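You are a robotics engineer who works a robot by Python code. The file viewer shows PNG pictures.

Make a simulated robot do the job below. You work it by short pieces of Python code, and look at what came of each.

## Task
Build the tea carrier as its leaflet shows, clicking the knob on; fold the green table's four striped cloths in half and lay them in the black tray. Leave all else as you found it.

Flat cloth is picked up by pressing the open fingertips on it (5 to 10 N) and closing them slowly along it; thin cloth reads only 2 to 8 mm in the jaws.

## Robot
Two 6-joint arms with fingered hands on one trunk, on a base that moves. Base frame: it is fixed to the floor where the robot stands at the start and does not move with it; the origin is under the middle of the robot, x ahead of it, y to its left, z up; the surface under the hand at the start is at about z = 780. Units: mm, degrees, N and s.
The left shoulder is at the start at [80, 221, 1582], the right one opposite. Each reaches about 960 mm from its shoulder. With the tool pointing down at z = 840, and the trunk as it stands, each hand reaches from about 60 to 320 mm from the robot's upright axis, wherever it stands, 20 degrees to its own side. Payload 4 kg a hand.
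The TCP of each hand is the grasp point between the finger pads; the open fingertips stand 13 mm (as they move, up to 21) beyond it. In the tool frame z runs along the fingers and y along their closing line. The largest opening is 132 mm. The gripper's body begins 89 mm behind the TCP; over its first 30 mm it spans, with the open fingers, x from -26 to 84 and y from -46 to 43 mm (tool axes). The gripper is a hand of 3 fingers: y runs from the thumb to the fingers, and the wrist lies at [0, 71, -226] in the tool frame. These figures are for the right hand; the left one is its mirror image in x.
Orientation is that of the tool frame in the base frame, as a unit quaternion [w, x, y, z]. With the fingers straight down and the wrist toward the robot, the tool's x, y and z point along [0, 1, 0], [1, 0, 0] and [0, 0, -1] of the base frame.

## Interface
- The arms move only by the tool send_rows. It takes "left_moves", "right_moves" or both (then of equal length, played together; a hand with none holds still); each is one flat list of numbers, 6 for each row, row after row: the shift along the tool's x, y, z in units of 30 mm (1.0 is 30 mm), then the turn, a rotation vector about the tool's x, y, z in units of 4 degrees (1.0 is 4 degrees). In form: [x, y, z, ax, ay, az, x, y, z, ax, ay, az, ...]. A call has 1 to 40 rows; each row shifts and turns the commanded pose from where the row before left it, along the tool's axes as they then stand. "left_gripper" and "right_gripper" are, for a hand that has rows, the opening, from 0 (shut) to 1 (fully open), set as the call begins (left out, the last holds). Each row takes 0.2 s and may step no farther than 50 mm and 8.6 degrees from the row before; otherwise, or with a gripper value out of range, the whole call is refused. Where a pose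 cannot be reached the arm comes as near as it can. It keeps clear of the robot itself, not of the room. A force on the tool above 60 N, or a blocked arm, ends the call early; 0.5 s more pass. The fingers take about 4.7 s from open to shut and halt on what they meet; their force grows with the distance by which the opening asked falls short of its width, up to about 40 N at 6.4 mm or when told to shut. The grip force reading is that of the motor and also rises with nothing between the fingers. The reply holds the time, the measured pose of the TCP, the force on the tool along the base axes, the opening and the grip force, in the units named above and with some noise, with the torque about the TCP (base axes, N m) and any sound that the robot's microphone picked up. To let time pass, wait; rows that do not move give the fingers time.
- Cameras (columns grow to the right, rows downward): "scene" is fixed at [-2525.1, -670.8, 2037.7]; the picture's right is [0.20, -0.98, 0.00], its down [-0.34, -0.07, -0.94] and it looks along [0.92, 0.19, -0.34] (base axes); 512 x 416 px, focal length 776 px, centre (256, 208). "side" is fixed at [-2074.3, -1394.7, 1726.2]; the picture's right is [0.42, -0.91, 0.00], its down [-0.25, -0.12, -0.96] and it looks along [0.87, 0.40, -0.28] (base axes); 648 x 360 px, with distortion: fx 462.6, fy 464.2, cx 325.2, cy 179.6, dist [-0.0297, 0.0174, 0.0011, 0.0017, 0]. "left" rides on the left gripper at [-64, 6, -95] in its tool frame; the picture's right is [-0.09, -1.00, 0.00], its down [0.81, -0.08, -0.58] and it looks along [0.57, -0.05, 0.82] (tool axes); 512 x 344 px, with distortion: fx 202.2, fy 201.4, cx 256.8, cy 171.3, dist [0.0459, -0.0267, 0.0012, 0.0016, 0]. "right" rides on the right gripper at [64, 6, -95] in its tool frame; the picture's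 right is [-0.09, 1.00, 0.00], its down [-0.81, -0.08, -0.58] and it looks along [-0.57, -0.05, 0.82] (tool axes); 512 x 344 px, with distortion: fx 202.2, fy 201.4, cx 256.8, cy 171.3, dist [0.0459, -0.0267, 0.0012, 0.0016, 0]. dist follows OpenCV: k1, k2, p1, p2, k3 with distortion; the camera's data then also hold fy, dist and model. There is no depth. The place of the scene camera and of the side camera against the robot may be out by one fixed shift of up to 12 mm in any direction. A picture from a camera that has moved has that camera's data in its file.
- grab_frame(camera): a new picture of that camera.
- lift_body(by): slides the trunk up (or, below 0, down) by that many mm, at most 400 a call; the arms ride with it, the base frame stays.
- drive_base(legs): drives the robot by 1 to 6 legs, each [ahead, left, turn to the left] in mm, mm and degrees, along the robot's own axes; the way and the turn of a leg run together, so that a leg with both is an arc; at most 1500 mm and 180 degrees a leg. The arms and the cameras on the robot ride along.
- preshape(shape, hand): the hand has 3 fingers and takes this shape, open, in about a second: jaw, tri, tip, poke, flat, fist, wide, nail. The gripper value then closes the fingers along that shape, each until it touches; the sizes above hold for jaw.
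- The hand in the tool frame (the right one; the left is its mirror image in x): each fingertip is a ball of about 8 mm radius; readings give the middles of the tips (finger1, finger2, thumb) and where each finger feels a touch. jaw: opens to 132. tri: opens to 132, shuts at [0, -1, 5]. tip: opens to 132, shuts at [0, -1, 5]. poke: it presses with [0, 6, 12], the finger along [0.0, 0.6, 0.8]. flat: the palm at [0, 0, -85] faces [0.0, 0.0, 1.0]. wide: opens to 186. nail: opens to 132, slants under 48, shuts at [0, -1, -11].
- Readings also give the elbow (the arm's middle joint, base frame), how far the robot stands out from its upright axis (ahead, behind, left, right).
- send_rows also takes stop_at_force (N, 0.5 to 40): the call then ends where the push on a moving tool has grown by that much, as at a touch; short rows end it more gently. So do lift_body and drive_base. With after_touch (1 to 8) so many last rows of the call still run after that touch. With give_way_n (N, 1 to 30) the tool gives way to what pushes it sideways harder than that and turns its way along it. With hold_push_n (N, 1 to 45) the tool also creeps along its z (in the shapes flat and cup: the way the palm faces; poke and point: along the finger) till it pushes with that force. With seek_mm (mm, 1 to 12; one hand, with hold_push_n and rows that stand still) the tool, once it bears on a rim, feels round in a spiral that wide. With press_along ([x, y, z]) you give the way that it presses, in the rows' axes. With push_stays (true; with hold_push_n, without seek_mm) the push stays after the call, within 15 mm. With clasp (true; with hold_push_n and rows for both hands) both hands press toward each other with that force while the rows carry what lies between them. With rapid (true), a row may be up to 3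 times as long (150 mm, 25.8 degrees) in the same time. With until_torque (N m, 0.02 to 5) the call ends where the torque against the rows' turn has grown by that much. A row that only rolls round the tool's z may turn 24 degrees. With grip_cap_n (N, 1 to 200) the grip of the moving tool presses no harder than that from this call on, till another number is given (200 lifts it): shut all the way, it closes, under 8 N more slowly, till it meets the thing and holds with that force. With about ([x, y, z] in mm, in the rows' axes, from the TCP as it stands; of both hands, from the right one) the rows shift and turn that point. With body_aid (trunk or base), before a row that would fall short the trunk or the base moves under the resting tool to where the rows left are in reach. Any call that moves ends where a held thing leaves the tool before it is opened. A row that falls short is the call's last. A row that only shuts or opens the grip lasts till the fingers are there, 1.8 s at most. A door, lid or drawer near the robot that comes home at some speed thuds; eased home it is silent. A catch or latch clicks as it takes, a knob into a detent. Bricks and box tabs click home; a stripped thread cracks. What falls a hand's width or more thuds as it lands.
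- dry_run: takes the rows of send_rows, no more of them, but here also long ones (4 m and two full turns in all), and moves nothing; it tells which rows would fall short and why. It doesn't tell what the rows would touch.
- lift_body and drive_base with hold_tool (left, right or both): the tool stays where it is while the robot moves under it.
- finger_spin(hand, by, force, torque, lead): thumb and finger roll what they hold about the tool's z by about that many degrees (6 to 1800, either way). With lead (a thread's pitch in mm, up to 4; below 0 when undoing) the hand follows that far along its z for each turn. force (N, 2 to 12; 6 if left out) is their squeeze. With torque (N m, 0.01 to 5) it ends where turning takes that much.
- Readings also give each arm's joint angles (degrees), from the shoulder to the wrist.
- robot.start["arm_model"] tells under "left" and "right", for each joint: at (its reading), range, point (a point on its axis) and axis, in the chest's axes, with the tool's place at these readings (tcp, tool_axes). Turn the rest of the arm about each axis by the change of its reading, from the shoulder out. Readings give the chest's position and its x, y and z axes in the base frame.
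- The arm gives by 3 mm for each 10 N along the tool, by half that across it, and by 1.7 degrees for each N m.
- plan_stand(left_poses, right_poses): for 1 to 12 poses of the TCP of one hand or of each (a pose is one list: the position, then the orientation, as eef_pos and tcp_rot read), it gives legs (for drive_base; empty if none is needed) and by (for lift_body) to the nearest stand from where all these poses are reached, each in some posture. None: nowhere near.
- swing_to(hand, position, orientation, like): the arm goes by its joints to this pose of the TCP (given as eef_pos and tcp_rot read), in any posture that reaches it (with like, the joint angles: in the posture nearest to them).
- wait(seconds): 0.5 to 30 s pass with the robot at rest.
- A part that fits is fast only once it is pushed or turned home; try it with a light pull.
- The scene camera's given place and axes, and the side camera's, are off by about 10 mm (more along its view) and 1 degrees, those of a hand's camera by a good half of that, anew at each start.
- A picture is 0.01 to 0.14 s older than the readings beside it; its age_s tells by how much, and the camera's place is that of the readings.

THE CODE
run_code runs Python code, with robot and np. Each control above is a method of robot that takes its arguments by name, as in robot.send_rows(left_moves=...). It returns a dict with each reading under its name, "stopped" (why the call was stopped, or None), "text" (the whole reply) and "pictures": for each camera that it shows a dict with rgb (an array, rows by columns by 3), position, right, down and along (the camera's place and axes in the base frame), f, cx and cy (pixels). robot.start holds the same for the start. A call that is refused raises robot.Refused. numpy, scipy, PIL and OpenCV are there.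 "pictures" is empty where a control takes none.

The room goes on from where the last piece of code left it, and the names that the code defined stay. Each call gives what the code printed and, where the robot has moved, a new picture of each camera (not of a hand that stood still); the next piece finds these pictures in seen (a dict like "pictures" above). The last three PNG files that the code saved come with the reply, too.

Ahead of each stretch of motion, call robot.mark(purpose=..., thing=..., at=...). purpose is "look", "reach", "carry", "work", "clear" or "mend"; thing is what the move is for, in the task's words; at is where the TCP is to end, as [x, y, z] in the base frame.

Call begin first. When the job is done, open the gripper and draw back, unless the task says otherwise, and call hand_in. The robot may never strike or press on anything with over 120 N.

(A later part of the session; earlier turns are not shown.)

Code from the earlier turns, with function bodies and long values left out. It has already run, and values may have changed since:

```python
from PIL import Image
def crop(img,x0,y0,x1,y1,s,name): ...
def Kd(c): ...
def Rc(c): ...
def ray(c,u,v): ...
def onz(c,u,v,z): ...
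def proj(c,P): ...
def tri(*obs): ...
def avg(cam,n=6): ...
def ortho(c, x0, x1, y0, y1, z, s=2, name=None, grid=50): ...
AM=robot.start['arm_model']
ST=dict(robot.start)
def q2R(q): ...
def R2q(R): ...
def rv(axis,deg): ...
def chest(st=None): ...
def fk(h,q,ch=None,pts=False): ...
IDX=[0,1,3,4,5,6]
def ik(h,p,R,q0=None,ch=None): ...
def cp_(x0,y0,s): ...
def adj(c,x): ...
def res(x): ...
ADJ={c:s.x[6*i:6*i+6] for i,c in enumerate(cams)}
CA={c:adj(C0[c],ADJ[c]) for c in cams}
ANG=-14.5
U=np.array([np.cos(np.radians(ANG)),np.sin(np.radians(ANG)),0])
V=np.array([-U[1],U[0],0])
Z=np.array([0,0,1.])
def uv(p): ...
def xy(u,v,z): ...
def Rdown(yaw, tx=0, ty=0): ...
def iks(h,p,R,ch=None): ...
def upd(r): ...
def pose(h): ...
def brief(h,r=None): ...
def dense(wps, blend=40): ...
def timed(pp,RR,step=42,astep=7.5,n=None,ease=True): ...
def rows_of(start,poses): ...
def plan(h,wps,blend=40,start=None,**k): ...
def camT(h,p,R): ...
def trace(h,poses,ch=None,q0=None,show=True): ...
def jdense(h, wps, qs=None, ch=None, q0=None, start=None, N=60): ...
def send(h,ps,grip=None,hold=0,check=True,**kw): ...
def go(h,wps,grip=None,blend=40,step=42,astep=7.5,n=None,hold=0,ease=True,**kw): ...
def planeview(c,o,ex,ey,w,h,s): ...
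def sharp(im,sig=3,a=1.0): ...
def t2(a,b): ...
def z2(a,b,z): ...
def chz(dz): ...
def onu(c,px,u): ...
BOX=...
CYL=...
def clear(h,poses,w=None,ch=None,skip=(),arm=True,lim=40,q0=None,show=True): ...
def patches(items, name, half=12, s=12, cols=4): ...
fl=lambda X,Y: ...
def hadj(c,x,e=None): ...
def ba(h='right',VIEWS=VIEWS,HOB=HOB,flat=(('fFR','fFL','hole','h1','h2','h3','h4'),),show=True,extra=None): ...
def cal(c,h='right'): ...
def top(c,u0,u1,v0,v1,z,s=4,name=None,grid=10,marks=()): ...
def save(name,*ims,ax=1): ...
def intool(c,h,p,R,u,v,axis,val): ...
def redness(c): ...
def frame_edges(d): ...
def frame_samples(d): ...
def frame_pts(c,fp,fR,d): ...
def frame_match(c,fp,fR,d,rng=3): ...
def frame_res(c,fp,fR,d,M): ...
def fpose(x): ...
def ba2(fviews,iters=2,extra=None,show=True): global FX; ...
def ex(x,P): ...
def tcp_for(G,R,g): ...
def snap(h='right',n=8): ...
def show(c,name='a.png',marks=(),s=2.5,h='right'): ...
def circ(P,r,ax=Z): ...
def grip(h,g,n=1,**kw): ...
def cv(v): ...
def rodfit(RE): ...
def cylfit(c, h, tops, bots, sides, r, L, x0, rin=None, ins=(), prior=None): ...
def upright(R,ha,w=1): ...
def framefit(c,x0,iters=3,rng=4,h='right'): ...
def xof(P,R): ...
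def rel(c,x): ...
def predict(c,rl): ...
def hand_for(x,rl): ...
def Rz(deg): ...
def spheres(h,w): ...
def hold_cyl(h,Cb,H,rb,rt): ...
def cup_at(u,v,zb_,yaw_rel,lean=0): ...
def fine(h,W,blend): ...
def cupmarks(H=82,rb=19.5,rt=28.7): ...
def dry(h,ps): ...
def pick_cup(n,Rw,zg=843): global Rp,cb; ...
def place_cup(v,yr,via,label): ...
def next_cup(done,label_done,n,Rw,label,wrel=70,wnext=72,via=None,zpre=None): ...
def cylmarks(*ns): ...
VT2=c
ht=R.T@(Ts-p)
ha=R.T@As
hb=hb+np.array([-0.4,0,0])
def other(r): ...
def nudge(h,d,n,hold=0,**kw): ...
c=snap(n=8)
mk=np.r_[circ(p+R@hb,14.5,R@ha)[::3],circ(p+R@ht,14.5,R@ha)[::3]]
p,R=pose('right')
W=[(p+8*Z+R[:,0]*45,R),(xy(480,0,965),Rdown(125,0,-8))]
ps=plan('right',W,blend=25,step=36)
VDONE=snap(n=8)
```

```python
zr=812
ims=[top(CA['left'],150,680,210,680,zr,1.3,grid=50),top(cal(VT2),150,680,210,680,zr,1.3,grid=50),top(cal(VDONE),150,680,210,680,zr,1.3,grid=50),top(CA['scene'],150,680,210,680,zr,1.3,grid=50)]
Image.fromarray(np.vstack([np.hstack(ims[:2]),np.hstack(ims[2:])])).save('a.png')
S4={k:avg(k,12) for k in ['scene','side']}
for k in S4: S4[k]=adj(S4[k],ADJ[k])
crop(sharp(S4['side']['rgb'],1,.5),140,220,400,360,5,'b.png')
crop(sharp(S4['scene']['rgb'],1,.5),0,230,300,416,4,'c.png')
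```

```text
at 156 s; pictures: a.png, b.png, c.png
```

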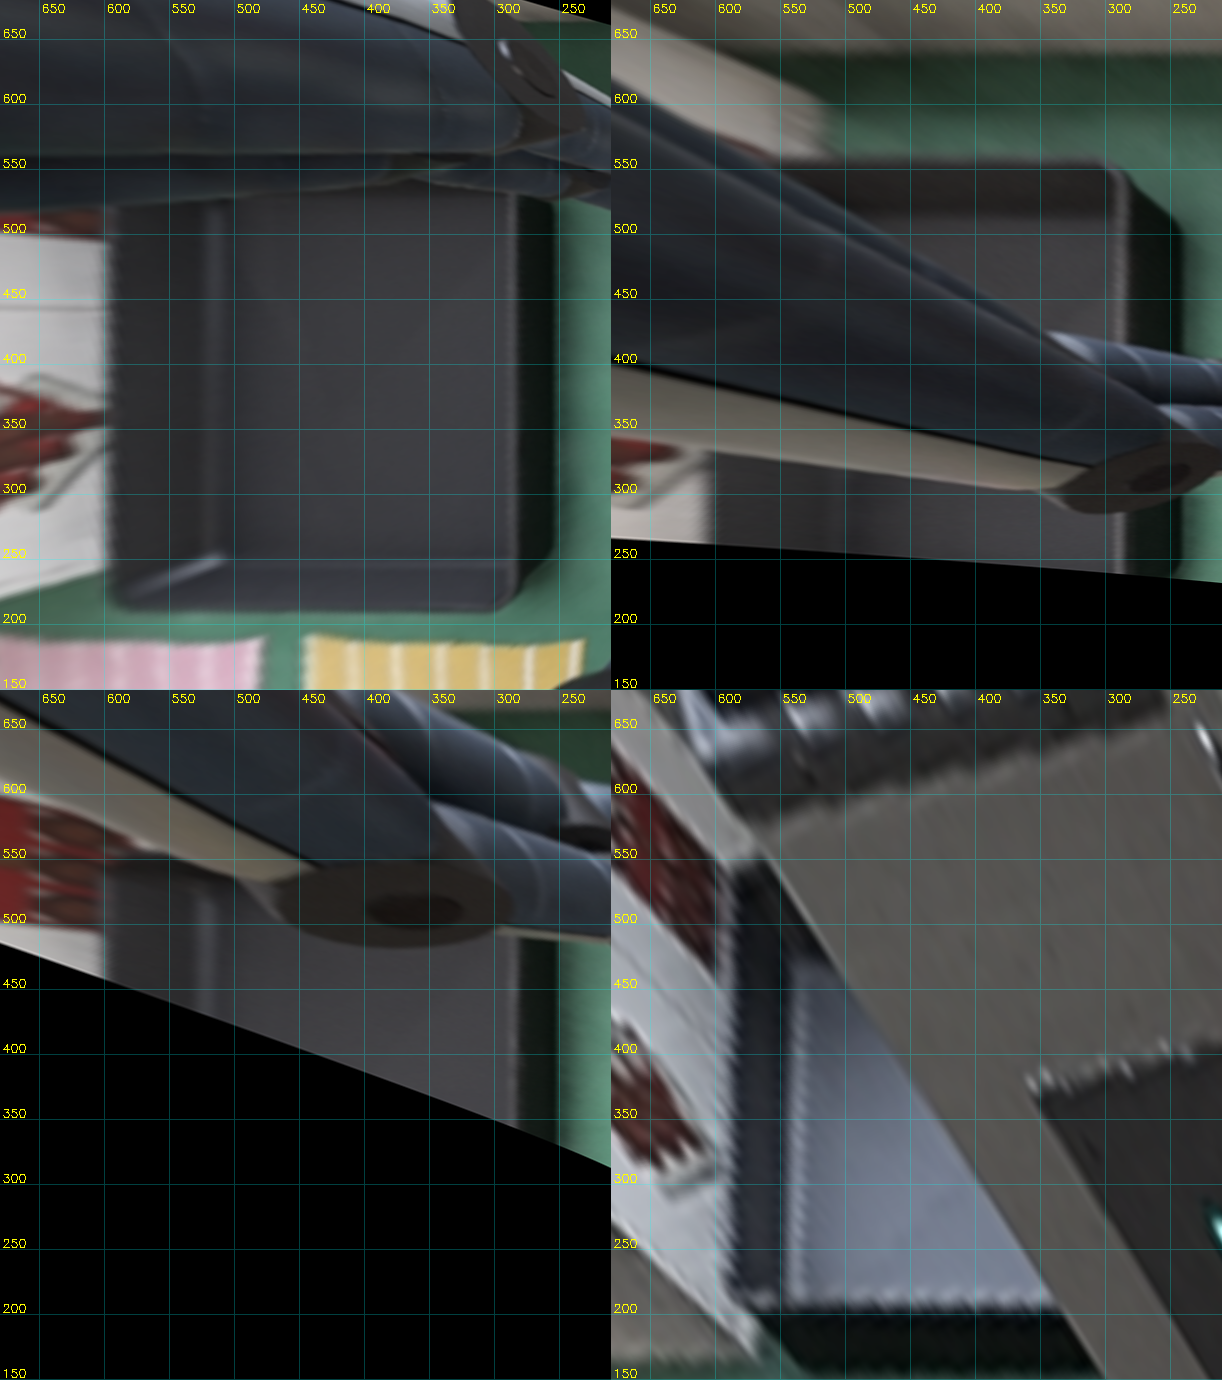

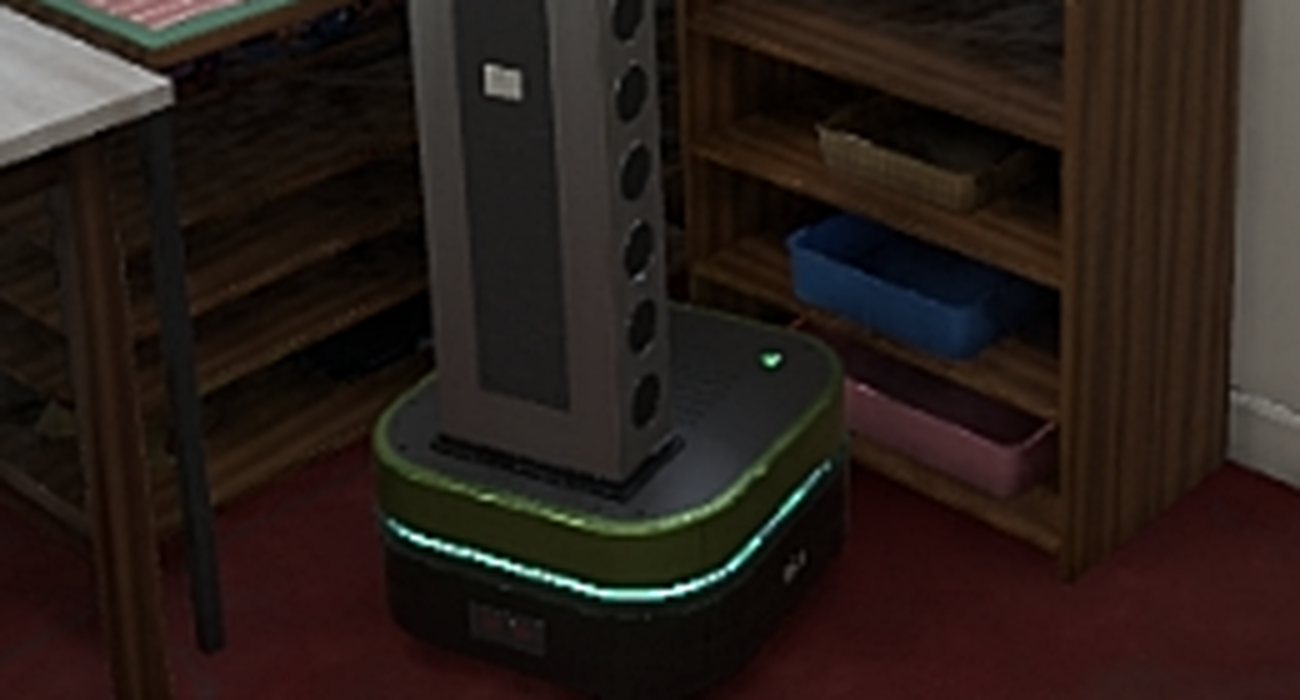

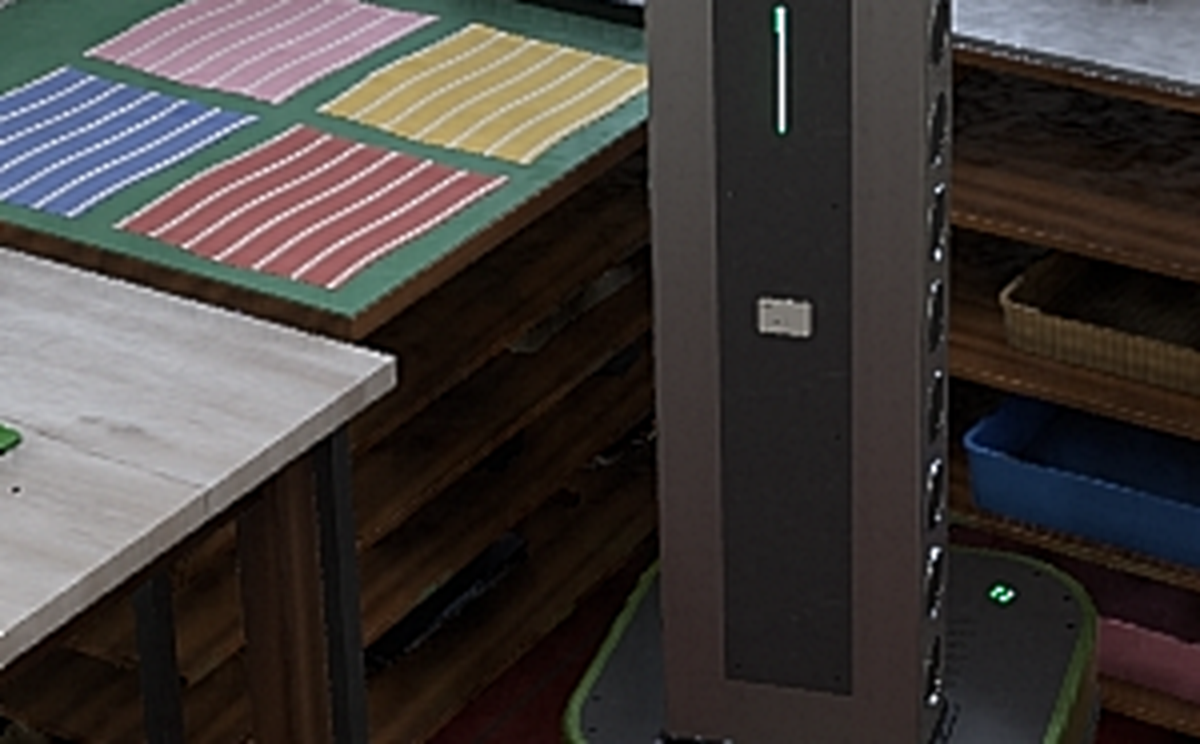

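```python
e1=cp_(140,220,5); e2=cp_(0,230,4)
for a in [(440,744),(560,630),(655,545)]: print('cab foot scene',uv(onz(S4['scene'],*e2(*a),0)))
for a in [(240,520),(370,435),(165,575)]: print('cab foot side',uv(onz(S4['side'],*e1(*a),0)))
print('black leg',uv(onz(S4['side'],*e1(212,652),0)),'shelf foot',uv(onz(S4['side'],*e1(1070,582),0)))
P,e=tri((S4['side'],*e1(172,82)),(S4['scene'],*e2(396,358))); print('white table corner',uv(P),e)
P,e=tri((S4['side'],*e1(770,360)),(S4['scene'],*e2(1002,593))); print('base light',P,e); zb_=P[2]
def topxy(c,z,name=None):
    return ortho(c,-450,450,-450,450,z,s=0.7,grid=50)
save('a.png',topxy(S4['side'],zb_),topxy(CA['left'],zb_))
crop(sharp(S4['side']['rgb'],1,.5),70,0,270,130,6,'b.png')
crop(sharp(S4['scene']['rgb'],1,.5),0,0,160,110,7,'c.png')
```

```text
cab foot scene [-10.3 487.4   0. ]
cab foot scene [228.9 494.2  -0. ]
cab foot scene [430.3 494.    0. ]
cab foot side [-230.8  476.1    0. ]
cab foot side [  2.  508.3   0. ]
cab foot side [-360.1  448.4    0. ]
black leg [-411.3  272.3    0. ] shelf foot [ 335.5 -435.8    0. ]
white table corner [-437.3  175.7  760.9] [0.1, 0.1]
base light [ 144.6 -134.5  257.5] [1.3, 1.3]
at 156 s; pictures: a.png, b.png, c.png
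```

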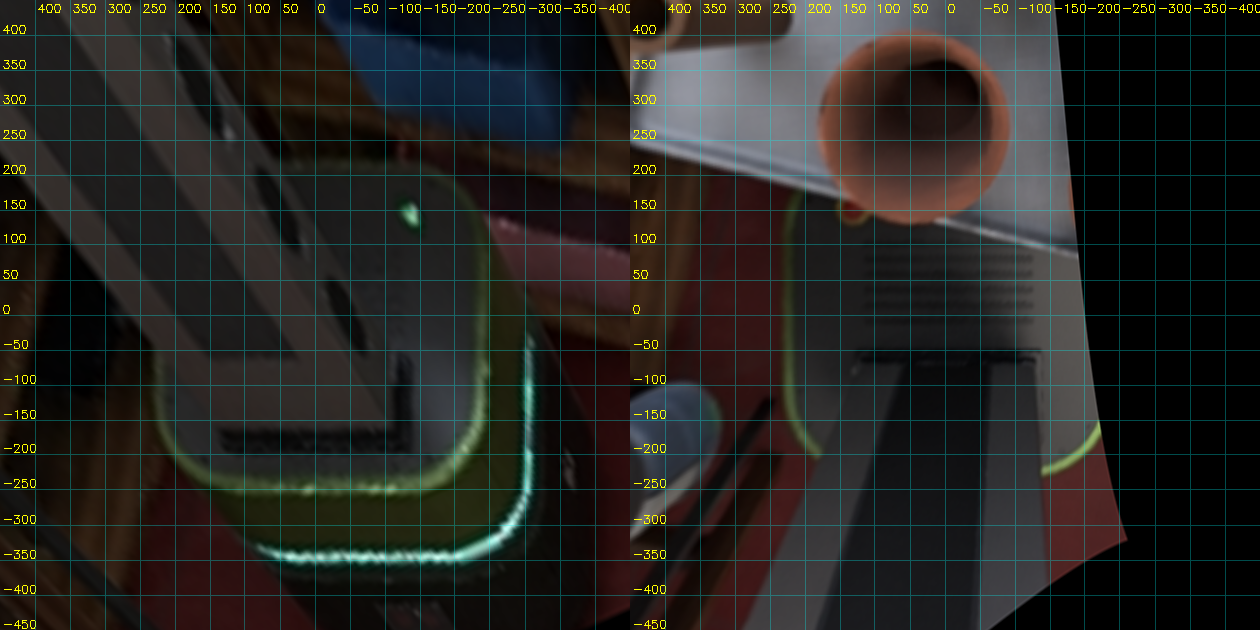

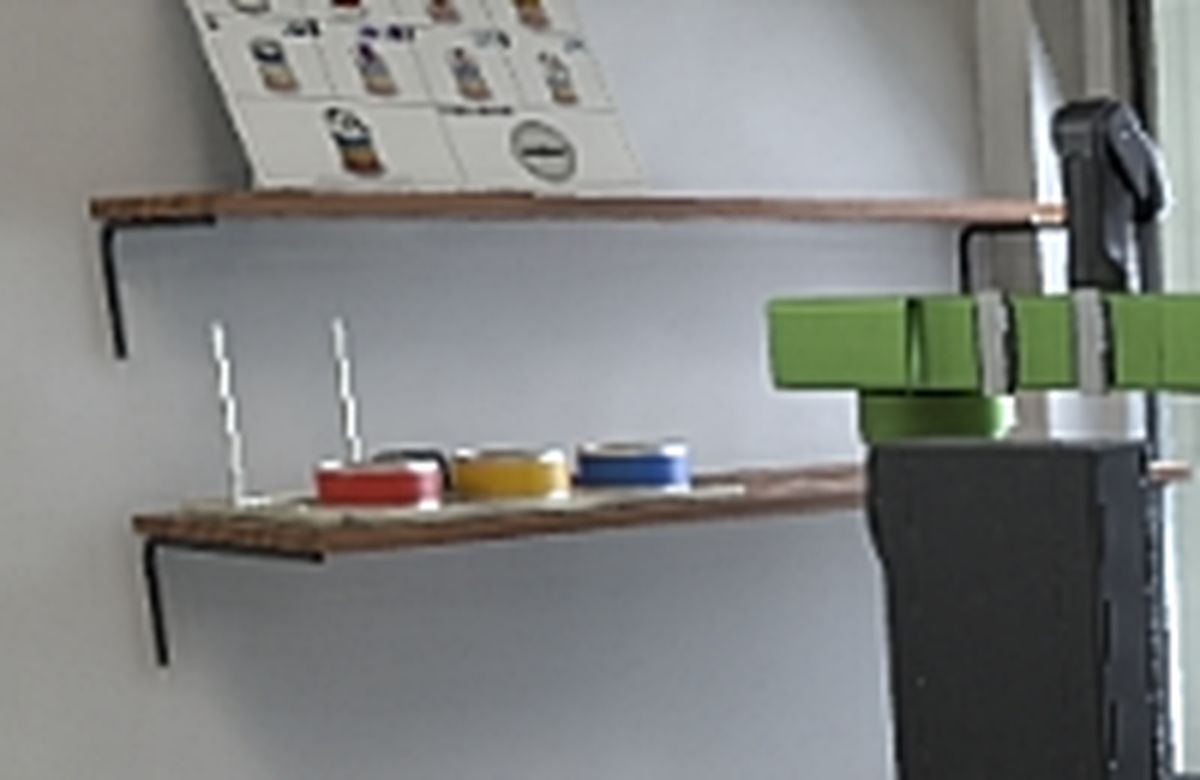

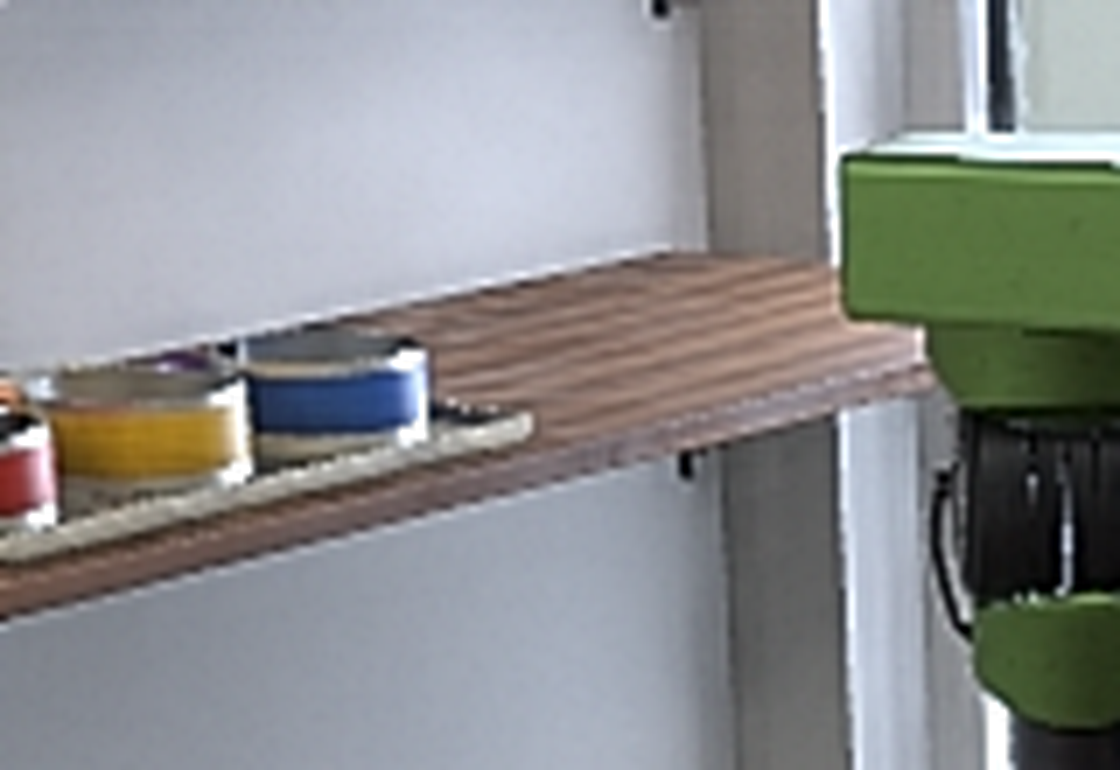

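```python
P,e=tri((S4['side'],*e1(88,150)),(S4['scene'],*e2(278,490))); print('white leg',uv(P),e)
g1=cp_(70,0,6); g2=cp_(0,0,7)
def onv(c,px,v):
    o,r=ray(c,*px); return o+r*(v-o@V)/(r@V)
for v in (640,670,700): print('wall shelf',uv(onv(S4['side'],g1(322,530),v)),uv(onv(S4['scene'],g2(0,580),v)),uv(onv(S4['scene'],g2(900,365),v)))
def chest_at(u,v,psi,z): return xy(u,v,z),rv(Z,psi+ANG)
def base_gap(u,v,psi):
    t=np.linspace(0,2*np.pi,73); c,s=np.cos(t),np.sin(t)
    B=np.c_[np.sign(c)*128+110*c,np.sign(s)*128+110*s]; B=np.r_[B,[[238,y] for y in(-60,0,60)],[[y,238] for y in(-60,0,60)],[[-238,0],[0,-238]]]
    Rm=rv(Z,psi)[:2,:2]; W=B@Rm.T+[u,v]
    g=[np.hypot(np.maximum(333-W[:,0],0),np.maximum(W[:,1]-222,0)).min(),(485-W[:,1]).min()]
    for lu,lv,r in ((-411,272,22),(-505,238,42)):
        q=(np.array([lu,lv])-[u,v])@Rm; g.append(np.linalg.norm(np.maximum(np.abs(q)-128,0))-110-r)
    Cc=np.array([[-200,-130],[-200,130],[-30,130],[-30,-130]])@Rm.T+[u,v]
    g.append((np.where(Cc[:,0]<-400,172,228)-Cc[:,1]).min())
    return min(g)
QN={'right':[-25,10,0,80,-40,-70,-110],'left':[-10,10,0,80,-40,-60,-120]}
def margin(h,q):
    r=np.array(AM[h]['range'])[IDX]; x=q[IDX]; m=np.minimum(x-r[:,0],r[:,1]-x); m[2]=min(x[2]-15,147-x[2]); return min(m.min(),abs(x[4])-8,x[1]+30)
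def pair(mid,ang,sep=190,tx=0):
    # ang: heading of the tools' y; the left hand is on the side of ang-90
    d=np.cos(np.radians(ang-90))*U+np.sin(np.radians(ang-90))*V; R=Rdown(ang,tx,0)
    return {'left':(mid+d*sep/2,R),'right':(mid-d*sep/2,R)}
def score(st,poses):
    ch=chest_at(*st); m=99
    for h in('right','left'):
        q=QN[h]
        for P in poses:
            q,e=ik(h,*P[h],q,ch)
            if e>1: return -e
            m=min(m,margin(h,q))
    return m
print(uv(Rdown(180,25,0)[:,2]),uv(Rdown(180,-25,0)[:,2]))
import time; t0=time.time()
tray=[pair(xy(520,441,960),180),pair(xy(410,441,800),180,tx=20),pair(xy(265,441,800),180,tx=20),pair(xy(265,441,960),180)]
for z in (1430,1520):
  for psi in (30,45,60):
    print(z,psi,[(u,v,round(base_gap(u,v,psi)),round(score((u,v,psi,z),tray))) for u,v in [(10,0),(10,80),(10,150),(-80,80),(-80,150)]])
print(time.time()-t0)
```

```text
white leg [-513.7  240.4  675.3] [16.1, 16.1]
wall shelf [-373.2  640.  1498.8] [-302.3  640.  1485. ] [ 454.5  640.  1481.5]
wall shelf [-357.9  670.  1496.1] [-271.5  670.  1476.3] [ 497.1  670.  1472.9]
wall shelf [-342.5  700.  1493.4] [-240.7  700.  1467.7] [ 539.7  700.  1464.2]
[ 0.4  0.  -0.9] [-0.4 -0.  -0.9]
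1430 30 [(10, 0, 38, -132), (10, 80, 38, -108), (10, 150, -20, -84), (-80, 80, 50, -95), (-80, 150, -20, -75)]
1430 45 [(10, 0, 32, -112), (10, 80, 32, -105), (10, 150, 7, -84), (-80, 80, 77, -75), (-80, 150, 7, -61)]
1430 60 [(10, 0, 38, -104), (10, 80, 38, -6), (10, 150, 38, -6), (-80, 80, 109, -87), (-80, 150, 39, -67)]
1520 30 [(10, 0, 38, -10), (10, 80, 38, -99), (10, 150, -20, -77), (-80, 80, 50, -70), (-80, 150, -20, -66)]
1520 45 [(10, 0, 32, -93), (10, 80, 32, -83), (10, 150, 7, -76), (-80, 80, 77, -71), (-80, 150, 7, -53)]
1520 60 [(10, 0, 38, -98), (10, 80, 38, -78), (10, 150, 38, -63), (-80, 80, 109, -98), (-80, 150, 39, -78)]
1.7899210453033447
at 156 s; pictures: none, as the robot has not moved
```

```python
def detail(st,poses):
    ch=chest_at(*st)
    for h in('right','left'):
        q=QN[h]
        for P in poses:
            q,e=ik(h,*P[h],q,ch); print('  ',h,uv(P[h][0]),q[IDX].round(),round(e))
detail((10,80,60,1430),tray)
print(iks('left',*tray[0]['left'],chest_at(10,80,60,1430)))
print(iks('right',*tray[2]['right'],chest_at(10,80,60,1430)))
```

```text
right [520. 346. 960.] [   4.    3.  115.  -32.  -92. -133.] 0
   right [410. 346. 800.] [-25. -10.  95. -60. -83. -88.] 0
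   right [265. 346. 800.] [ -51.   -7.   92.  -57. -105.  -75.] 0
   right [265. 346. 960.] [ -38.   -7.  126.  -45. -115. -104.] 6
   left [520. 536. 960.] [ -42.   67.    2.  -18.  -30. -172.] 90
   left [410. 536. 800.] [ -24.   48.    2.  -89.   35. -111.] 47
   left [265. 536. 800.] [  -7.   42.    2.  -95.   59. -115.] 110
   left [265. 536. 960.] [ -19.   65.    2. -148.   68.  -52.] 158
[array([ -34.9,   50.6,    0. ,   39.5, -160.4,   54.6,  -31.4]), array([-34.9,  50.5,   0. ,  39.6,  19.6, -54.7, 148.6])]
[array([ -50.8,   -6.9,    0. ,   92.1,  -57. , -105.3,  -75.1]), array([-50.8,  -6.9,   0. ,  92.2, 123. , 105.3, 104.9])]
at 156 s; pictures: none, as the robot has not moved
```

```python
QN['left']=[-20,20,0,70,35,-60,120]
tray=[pair(xy(500,441,940),180),pair(xy(410,441,800),180,tx=20),pair(xy(275,441,800),180,tx=20),pair(xy(300,441,900),180)]
for z in (1380,1430,1480):
  for psi in (30,40,50,60):
    print(z,psi,[(u,v,round(base_gap(u,v,psi)),round(score((u,v,psi,z),tray))) for u,v in [(0,0),(0,60),(0,120),(-60,60),(-60,120)]])
MID={'yellow':(23,393),'pink':(23,683),'red':(-263,394),'blue':(-262,685)}
def search(n,ang,z,psis):
    poses=[pair(xy(*MID[n],zz),ang) for zz in (790,940)]; out=[]
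    for psi in psis:
        for u in range(-450,41,70):
            for v in range(-200,201,70):
                g=base_gap(u,v,psi)
                if g<30: continue
                d=np.hypot(u-MID[n][0],v-MID[n][1])
                if d>680 or d<300: continue
                out.append((round(score((u,v,psi,z),poses)),u,v,psi,round(g)))
    out.sort(reverse=True); print(n,ang,z,out[:7])
for n in MID:
    search(n,180,1430,(30,45,60,75))
for n in ('red','blue'): search(n,270,1430,(105,120,135))
```

```text
1380 30 [(0, 0, 48, 13), (0, 60, 48, 11), (0, 120, 10, 10), (-60, 60, 70, 16), (-60, 120, 10, 11)]
1380 40 [(0, 0, 43, 10), (0, 60, 43, 8), (0, 120, 28, 8), (-60, 60, 88, 13), (-60, 120, 28, 12)]
1380 50 [(0, 0, 43, 7), (0, 60, 43, 6), (0, 120, 43, 6), (-60, 60, 103, 12), (-60, 120, 47, 12)]
1380 60 [(0, 0, 48, 5), (0, 60, 48, 5), (0, 120, 48, 5), (-60, 60, 108, -16), (-60, 120, 69, 4)]
1430 30 [(0, 0, 48, 19), (0, 60, 48, 17), (0, 120, 10, 12), (-60, 60, 70, 19), (-60, 120, 10, 13)]
1430 40 [(0, 0, 43, 16), (0, 60, 43, 14), (0, 120, 28, 14), (-60, 60, 88, 20), (-60, 120, 28, 14)]
1430 50 [(0, 0, 43, 13), (0, 60, 43, 12), (0, 120, 43, 13), (-60, 60, 103, 2), (-60, 120, 47, 17)]
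1430 60 [(0, 0, 48, -11), (0, 60, 48, 11), (0, 120, 48, 11), (-60, 60, 108, -29), (-60, 120, 69, -12)]
1480 30 [(0, 0, 48, 20), (0, 60, 48, 21), (0, 120, 10, 14), (-60, 60, 70, 22), (-60, 120, 10, 15)]
1480 40 [(0, 0, 43, 22), (0, 60, 43, 21), (0, 120, 28, 16), (-60, 60, 88, 22), (-60, 120, 28, 17)]
1480 50 [(0, 0, 43, 9), (0, 60, 43, 19), (0, 120, 43, 19), (-60, 60, 103, -15), (-60, 120, 47, 3)]
1480 60 [(0, 0, 48, -26), (0, 60, 48, -5), (0, 120, 48, 13), (-60, 60, 108, -45), (-60, 120, 69, -28)]
yellow 180 1430 [(23, -380, -60, 30, 41), (18, -310, -60, 30, 76), (16, -310, -130, 45, 111), (14, -240, -130, 30, 171), (13, -310, -60, 45, 50), (12, -170, -130, 30, 206), (12, -240, -60, 30, 111)]
pink 180 1430 [(5, -100, 80, 60, 105), (-3, -100, 80, 75, 90), (-3, -170, 80, 60, 45), (-6, -100, 150, 60, 39), (-8, -30, 80, 60, 78), (-14, -30, 80, 75, 96), (-15, -30, 10, 75, 96)]
red 180 1430 [(11, -450, -130, 30, 66), (7, -450, -130, 45, 43), (7, -450, -200, 60, 111), (4, -380, -200, 60, 123), (3, -380, -60, 30, 41), (3, -380, -130, 45, 73), (1, -310, -130, 45, 111)]
blue 180 1430 [(-23, -100, 150, 75, 68), (-47, -100, 150, 60, 39), (-53, -100, 80, 75, 90), (-54, -170, 80, 60, 45), (-55, -30, 150, 75, 68), (-78, -170, 80, 45, 46), (-79, -30, 150, 60, 39)]
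red 270 1430 [(10, -30, 80, 105, 96), (9, -30, 80, 135, 72), (9, -30, 80, 120, 78), (8, -30, 10, 105, 96), (7, -30, 10, 135, 72), (6, -30, 150, 120, 39), (6, -30, 10, 120, 78)]
blue 270 1430 [(3, -30, 150, 120, 39), (3, -30, 150, 105, 68), (3, -30, 80, 120, 78), (3, -30, 80, 105, 96), (-5, -100, 80, 120, 67), (-6, -240, 10, 135, 46), (-9, -100, 80, 105, 53)]
at 156 s; pictures: none, as the robot has not moved
```

```python
from scipy.optimize import minimize
def opt(poses,x0,z):
    def f(x):
        g=base_gap(*x); return -min(score((*x,z),poses),22)+max(0,35-g)*1.0
    s=minimize(f,x0,method='Nelder-Mead',options={'initial_simplex':np.array([x0,x0+np.array([40,0,0]),x0+np.array([0,40,0]),x0+np.array([0,0,12])]),'maxfev':90,'xatol':3,'fatol':.3})
    return s.x,-s.fun
for z in (1400,1450):
  for n,ang,x0 in [('yellow',180,[-240,-110,35]),('pink',180,[-120,90,60]),('red',270,[20,40,130]),('blue',270,[20,120,125])]:
    poses=[pair(xy(*MID[n],zz),ang) for zz in (790,930)]
    x,m=opt(poses,np.array(x0,float),z); print(z,n,x,round(m,1),round(base_gap(*x))); detail((*x,z),poses)
```

```text
1400 yellow [-308.2  -50.    10. ] 22.0 39
   right [ 23. 298. 790.] [-65.  33.  47. -40. -73. -95.] 0
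   right [ 23. 298. 930.] [ -65.   32.   74.  -38.  -92. -111.] 0
   left [ 23. 488. 790.] [ 44.  -0.  95.  33. -72. 122.] 0
   left [ 23. 488. 930.] [ 44.   3. 115.  31. -92. 135.] 0
1400 pink [-195.2   68.    51.3] 12.1 36
   right [ 23. 588. 790.] [-46.  44.  28. -40. -80. -73.] 0
   right [ 23. 588. 930.] [ -46.   38.   64.  -41. -103.  -92.] 0
   left [ 23. 778. 790.] [ 11.  36.  42.  39. -63. 105.] 0
   left [ 23. 778. 930.] [ 11.  33.  71.  35. -84. 121.] 0
1400 red [  7.1  42.9 136.7] 11.9 35
   right [-168.  394.  790.] [ -29.  -16.  110.  -39.  -84. -104.] 0
   right [-168.  394.  930.] [ -29.  -12.  130.  -40. -103. -119.] 0
   left [-358.  394.  790.] [-25.   6.  88.  17. -57. 154.] 0
   left [-358.  394.  930.] [-25.   9. 107.  14. -79. 160.] 0
1400 blue [ 61.6 197.1  83.7] 20.9 35
   right [-167.  685.  790.] [ -58.   37.   40.  -37.  -56. -114.] 0
   right [-167.  685.  930.] [ -58.   34.   69.  -31.  -78. -129.] 0
   left [-357.  685.  790.] [ 39.  -1.  95.  23. -62. 142.] 0
   left [-357.  685.  930.] [ 39.   3. 115.  21. -83. 151.] 0
1450 yellow [-282.2  -58.9   21. ] 22.0 77
   right [ 23. 298. 790.] [-60.  30.  44. -42. -72. -86.] 0
   right [ 23. 298. 930.] [ -60.   26.   75.  -39.  -92. -104.] 0
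   left [ 23. 488. 790.] [ 31.   3.  83.  34. -63. 118.] 0
   left [ 23. 488. 930.] [ 31.   3. 106.  31. -83. 131.] 0
1450 pink [-172.9   95.4   54.5] 12.6 36
   right [ 23. 588. 790.] [-46.  39.  28. -40. -79. -68.] 0
   right [ 23. 588. 930.] [ -45.   30.   68.  -40. -102.  -87.] 0
   left [ 23. 778. 790.] [  7.  35.  35.  42. -57.  99.] 0
   left [ 23. 778. 930.] [  7.  29.  70.  35. -80. 118.] 0
1450 red [ 40.  -17.6  93.3] 22.0 48
   right [-168.  394.  790.] [ -56.   19.   61.  -38.  -63. -108.] 0
   right [-168.  394.  930.] [ -56.   18.   87.  -34.  -83. -123.] 0
   left [-358.  394.  790.] [ 29.  -8.  94.  25. -54. 139.] 0
   left [-358.  394.  930.] [ 28.  -7. 117.  20. -76. 149.] 0
1450 blue [ 42.8 203.8  87.1] 20.6 37
   right [-167.  685.  790.] [ -54.   34.   37.  -40.  -51. -108.] 0
   right [-167.  685.  930.] [ -54.   28.   71.  -31.  -74. -127.] 0
   left [-357.  685.  790.] [ 32.  -1.  87.  23. -53. 142.] 0
   left [-357.  685.  930.] [ 32.  -0. 110.  19. -75. 151.] 0
at 156 s; pictures: none, as the robot has not moved
```

```python
BOX['btray']=([208,283,779],[556,600,812]); BOX['wshelf']=([-400,640,1440],[709,1020,1500]); BOX['lwall']=([-1500,1000,0],[900,1100,2500]); BOX['wtable']=([-1800,172,0],[-435,1000,762])
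def basepose():
    x,y,h=ST['robot x, y, heading']; p=uv([x,y,0]); return np.array([p[0],p[1],h-ANG])
def remap(P,st_from,st_to,dz=0):
    # the pose that has the same place on the robot at another stand
    a=xy(st_from[0],st_from[1],0); b=xy(st_to[0],st_to[1],0); M=Rz(st_to[2]-st_from[2]); return (b+M@(P[0]-a)+dz*Z,M@P[1])
def send2(PS,grip=None,hold=0,check=True,**kw):
    a={h+'_moves':rows_of(pose(h),PS[h])+[0.]*6*hold for h in PS}
    if check:
        t=robot.dry_run(**a)['text']; assert 'short' not in t,t
    if grip is not None:
        for h in PS: a[h+'_gripper']=float(grip)
    r=upd(robot.send_rows(**a,**kw))
    for h in PS: brief(h)
    return r
def dry2(PS): return robot.dry_run(**{h+'_moves':rows_of(pose(h),PS[h]) for h in PS})['text']
def sync(D,**k):
    n=max(len(timed(*D[h][:2],**k)) for h in D); return {h:timed(*D[h][:2],n=n,**k) for h in D}
def gap2(PS,ch=None,w=60):
    m=999; q={h:ST[h+'_joint angles'] for h in PS}
    for i in range(len(PS['left'])):
        S={}
        for h in PS:
            p,R=PS[h][i]; P,r,_=spheres(h,w); q[h],e=ik(h,p,R,q[h],ch); J=fk(h,q[h],ch,True)[2]
            A=np.array([J[3]+(J[5]-J[3])*t for t in np.linspace(0,1,7)]); S[h]=(np.r_[p+P@R.T,A],np.r_[r,[58,50,42,38,38,42,45]])
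        d=np.linalg.norm(S['left'][0][:,None]-S['right'][0][None],axis=2)-S['left'][1][:,None]-S['right'][1][None]; m=min(m,d.min())
    return round(m)
SY=np.array([-265,-45,28.]); B0=basepose(); print(B0,base_gap(*SY))
print([round(base_gap(*(B0+(SY-B0)*t))) for t in np.linspace(0,1,6)])
tgt=pair(xy(*MID['yellow'],905),180)
detail((*SY,1452),[tgt,pair(xy(*MID['yellow'],788),180),pair(xy(*MID['yellow'],950),180)])
pre={h:remap(tgt[h],SY,B0,70) for h in tgt}
D={'left':jdense('left',[pre['left']],qs=[QN['left']]),'right':jdense('right',[pre['right']],qs=[QN['right']])}
PS=sync(D,astep=8.2)
for h in PS: clear(h,PS[h],lim=45,w=110 if h=='left' else 56); print(np.array([uv(x[0]) for x in PS[h][::3]]))
print(gap2(PS),dry2(PS))
```

```text
[ 2.6 -0.7 14.5] 82.54734384769012
[64, 114, 125, 114, 94, 83]
   right [ 23. 298. 905.] [ -57.   19.   80.  -40.  -94. -100.] 0
   right [ 23. 298. 788.] [-57.  22.  57. -41. -78. -87.] 0
   right [ 23. 298. 950.] [ -57.   20.   87.  -40.  -99. -105.] 0
   left [ 23. 488. 905.] [ 22.   2. 102.  30. -78. 131.] 0
   left [ 23. 488. 788.] [ 22.   3.  82.  34. -62. 120.] 0
   left [ 23. 488. 950.] [ 22.   4. 108.  29. -85. 135.] 0
n 23 ikerr 0.0 {'leaf2': (24, 'ftip', 1), 'leaf3': (27, 'ttip', 0), 'leaf': (22, 'ftip', 7)} ('qmin', array([  22.,    2.,   73.,  -28., -102.,  -25.]), 'qmax', array([ 22.,  15., 103.,  30., -78., 131.]))
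[[376.5 596.7 896.1]
 [395.8 608.6 912.6]
 [401.6 612.9 929.5]
 [398.2 606.4 941.8]
 [391.7 586.8 948.1]
 [388.7 553.1 951.4]
 [393.4 507.  957.7]
 [405.1 457.  972.3]]
n 23 ikerr 0.0 {} ('qmin', array([ -57.,   -2.,   81.,  -41.,  -97., -100.]), 'qmax', array([-25.,  19., 105., -40., -94., -91.]))
[[479.6   5.4 964.1]
 [474.6  46.5 962.4]
 [465.3  86.9 962. ]
 [452.  126.1 962.6]
 [434.9 163.8 964.3]
 [414.2 199.6 967. ]
 [390.4 233.3 970.5]
 [365.9 262.1 974.5]]
45 every row is in reach
left fingertips at the last pose, as now bent (base frame): [[447.0, 378.0, 970.0], [436.0, 357.0, 970.0], [573.0, 297.0, 971.0]]
right fingertips at the last pose, as now bent (base frame): [[379.0, 172.0, 970.0], [391.0, 193.0, 970.0], [450.0, 149.0, 971.0]]
at 156 s; pictures: scene, side
```

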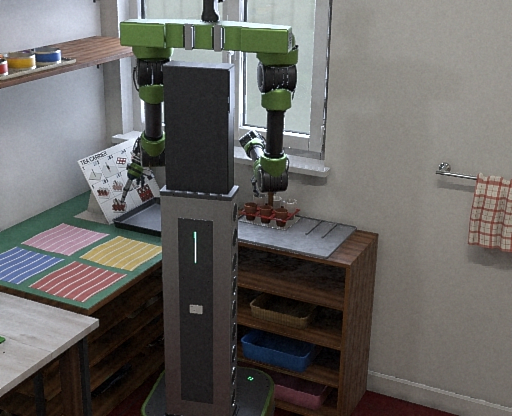

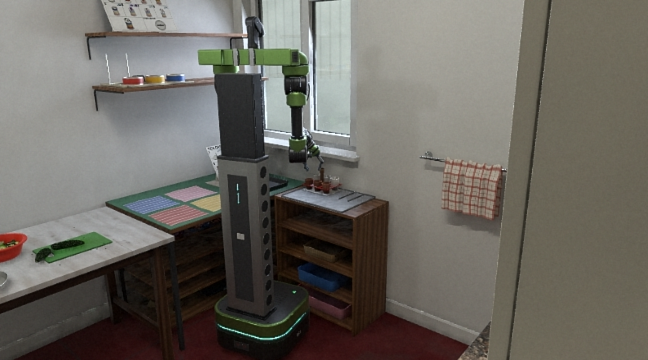

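```python
robot.mark(purpose='reach',thing='the yellow striped cloth',at=pair(xy(*MID['yellow'],790),180)['right'][0].tolist())
send2(PS,grip=60/132)
TL=snap('left',8); TR=snap('right',8)
print(ST['left_fingertips'],ST['right_fingertips'])
show(TL,'a.png',h='left',s=2,marks=[TL['tcp'][0]+TL['tcp'][1]@np.array(t) for t in TL['tips']]); show(TR,'b.png',s=2,marks=[TR['tcp'][0]+TR['tcp'][1]@np.array(t) for t in TR['tips']])
```

```text
left t 162.2 uvz [406.8 449.5 975.1] xyz [506.4 333.3 975.1] F [0.3, 0.1, 0.2] M [0.0, 0.05, 0.0] w 59.8 gf 0.1 q [21.6, 1.9, 0.0, 103.5, 29.8, -78.7, 131.4] stop None
right t 162.2 uvz [361.7 265.4 974.5] xyz [416.6 166.4 974.5] F [0.3, 0.2, 0.5] M [0.0, 0.06, 0.0] w 59.2 gf 0.0 q [-57.0, 18.6, 0.0, 81.4, -40.1, -94.4, -100.2] stop None
[[-12.0, 37.7, 4.5], [11.9, 37.5, 4.3], [-0.3, -38.5, 3.3]] [[12.2, 36.5, 5.0], [-12.0, 37.9, 5.1], [0.8, -38.9, 4.3]]
at 162 s; pictures: scene, right, left, side, a.png, b.png
```

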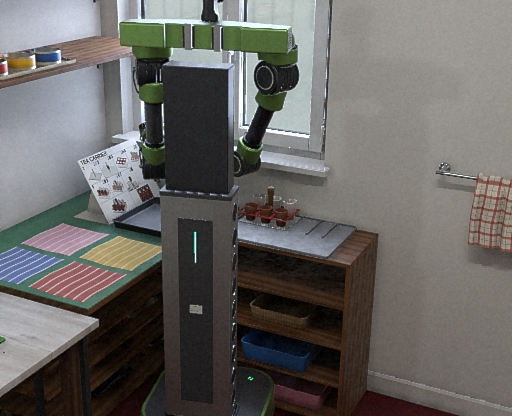

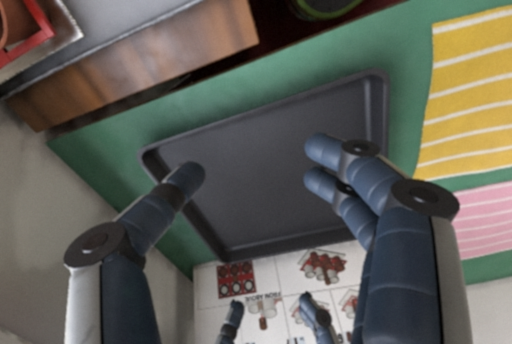

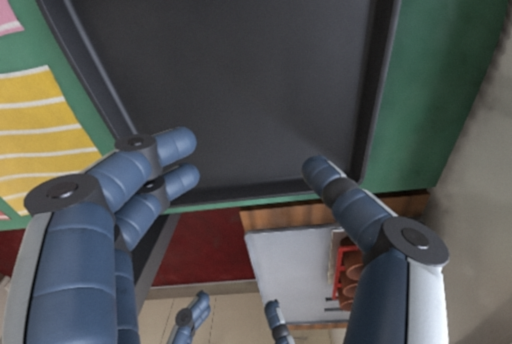

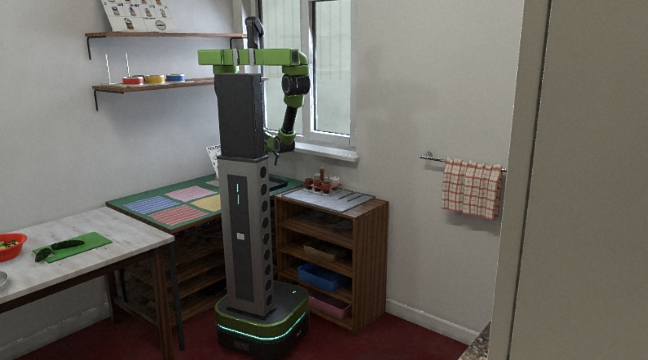

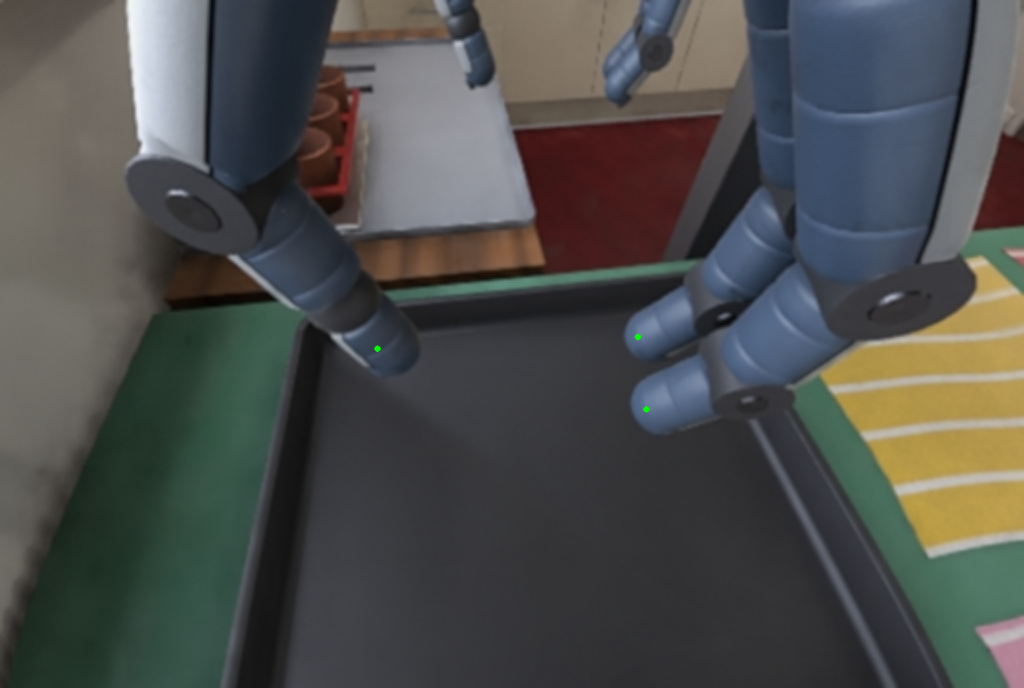

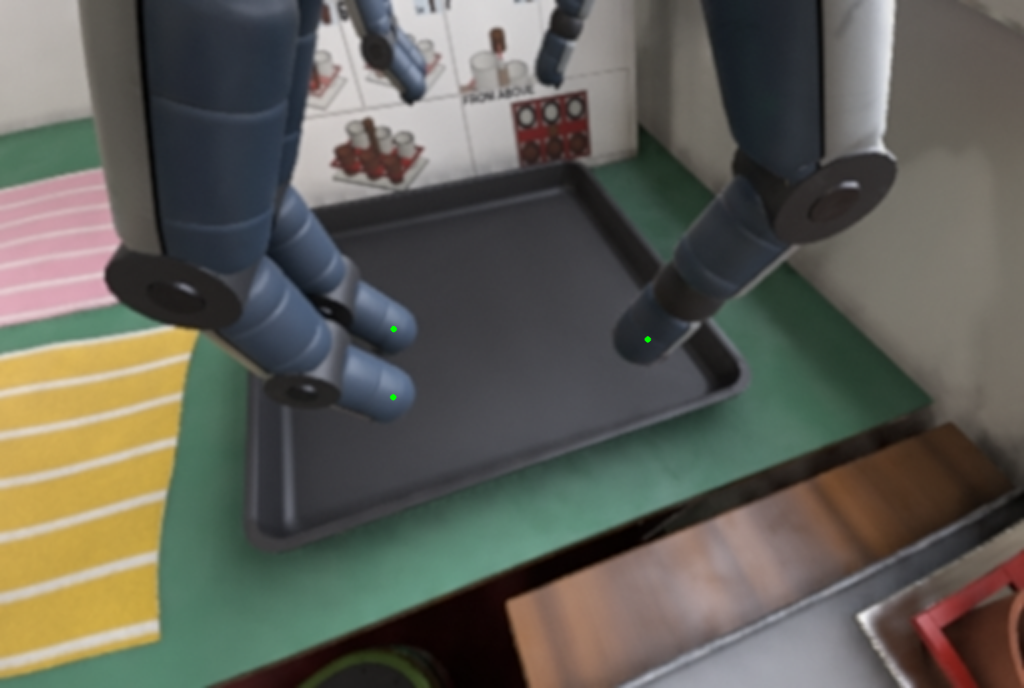

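```python
def leg(a,b):
    d=rv(Z,-a[2])[:2,:2]@(np.array(b[:2])-np.array(a[:2])); th=np.radians(b[2]-a[2])
    if abs(th)>1e-6: d=np.linalg.solve(np.array([[np.sin(th),np.cos(th)-1],[1-np.cos(th),np.sin(th)]])/th,d)
    return [float(d[0]),float(d[1]),float(b[2]-a[2])]
def legpath(a,l,n=10):
    out=[]
    for t in np.linspace(0,1,n+1)[1:]:
        th=np.radians(l[2]*t); M=np.array([[np.sin(th),np.cos(th)-1],[1-np.cos(th),np.sin(th)]])/th if abs(th)>1e-6 else np.eye(2)
        d=rv(Z,a[2])[:2,:2]@M@(np.array(l[:2])*t); out.append(np.array([a[0]+d[0],a[1]+d[1],a[2]+l[2]*t]))
    return out
def drive(stands,doit=True,**kw):
    a=B=basepose(); legs=[]; path=[]
    for b in stands: legs.append(leg(a,b)); path+=legpath(a,legs[-1]); a=np.array(b,float)
    g=min(base_gap(*s) for s in path); print('legs',np.round(legs,1).tolist(),'base gap',round(g))
    for h in('left','right'): clear(h,[remap(pose(h),B,s) for s in path],arm=False,lim=40)
    if doit:
        assert g>20
        r=upd(robot.drive_base(legs=legs,**kw)); print('base',basepose(),other(r)); brief('left'); brief('right'); return r
drive([SY])
r=upd(robot.lift_body(by=-70)); print(ST['chest position'])
YL=snap('left',8); YR=snap('right',8)
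save('a.png',top(cal(YL,'left'),-150,200,230,570,780,1.8,grid=20),top(cal(YR),-150,200,230,570,780,1.8,grid=20))
```

```text
legs [[-266.0, 55.8, 13.5]] base gap 83
n 10 ikerr 0 {} 
n 10 ikerr 0 {} 
base [-260.   -45.4   28. ] []
left t 165.1 uvz [ 29.3 488.6 974.7] xyz [150.7 465.7 974.7] F [0.4, 0.4, -0.1] M [-0.06, 0.05, 0.0] w 59.8 gf 0.0 q [21.7, 1.8, 0.0, 103.6, 30.1, -78.5, 131.3] stop None
right t 165.1 uvz [ 28.8 299.6 974.2] xyz [102.9 282.8 974.2] F [0.0, 0.8, 0.6] M [-0.11, 0.04, -0.02] w 59.5 gf 0.1 q [-57.0, 18.7, 0.0, 81.4, -40.1, -94.4, -100.2] stop None
[-261.3, 25.5, 1451.8]
at 166 s; pictures: scene, right, left, side, a.png
```

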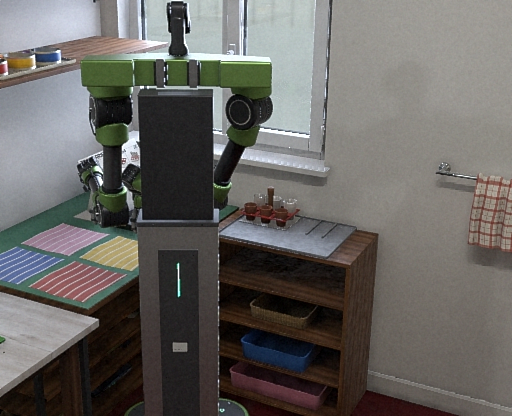

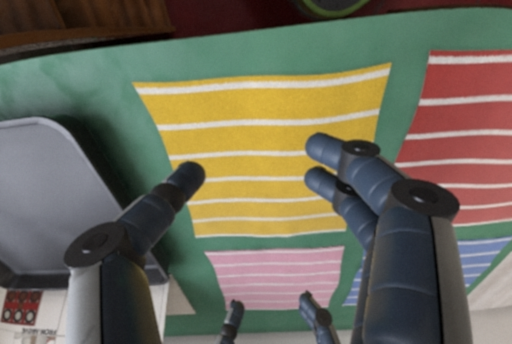

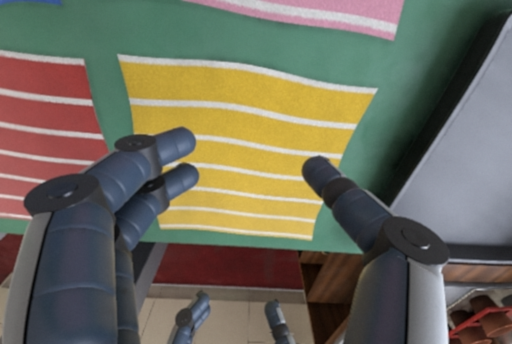

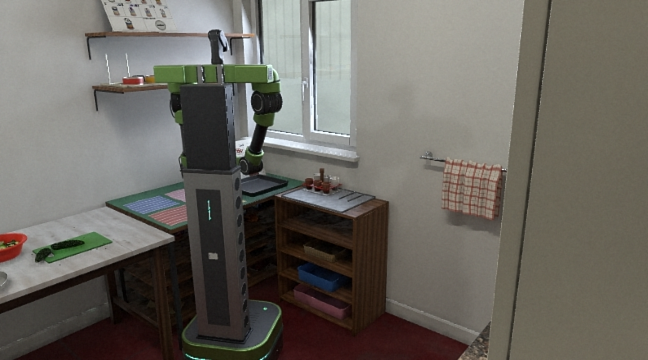

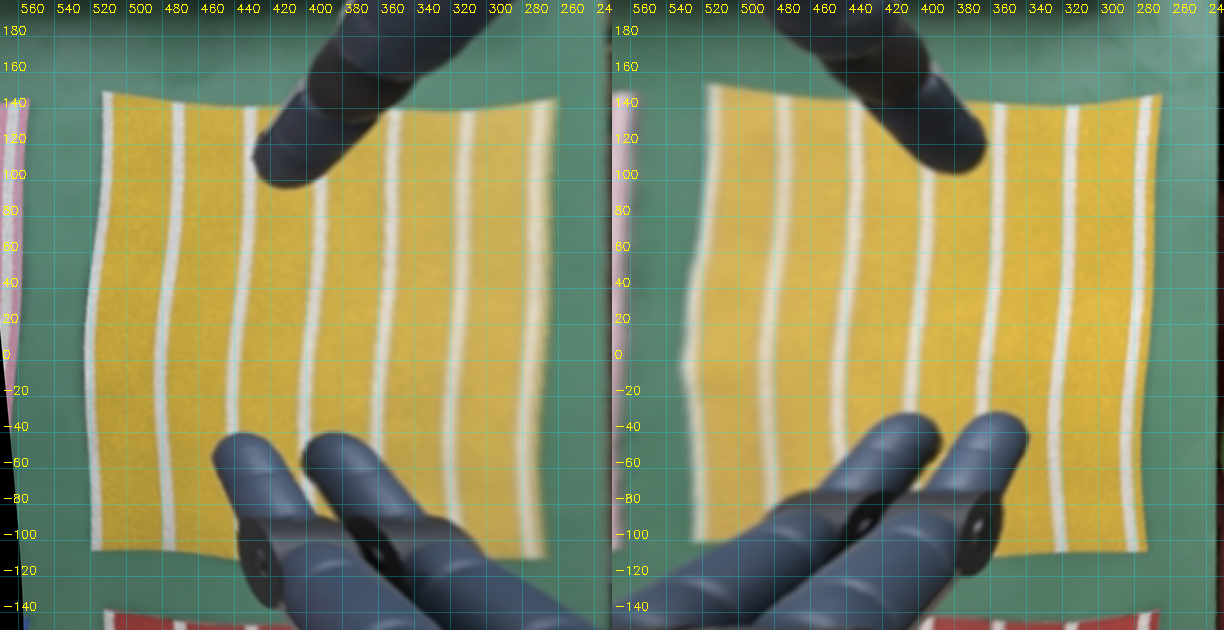

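```python
patches([(YR,133,82,'y2'),(YR,391,63,'y3'),(YR,196,238,'y1'),(YR,430,51,'r2'),(YR,204,252,'pk2'),(YR,345,247,'pk3'),(YL,377,88,'y1'),(YL,118,55,'y4'),(YL,311,240,'y2'),(YL,159,228,'y3'),(YL,393,40,'pk2'),(YL,84,59,'r1')],'a.png',half=10,s=15)
```

```text
at 166 s; pictures: a.png
```

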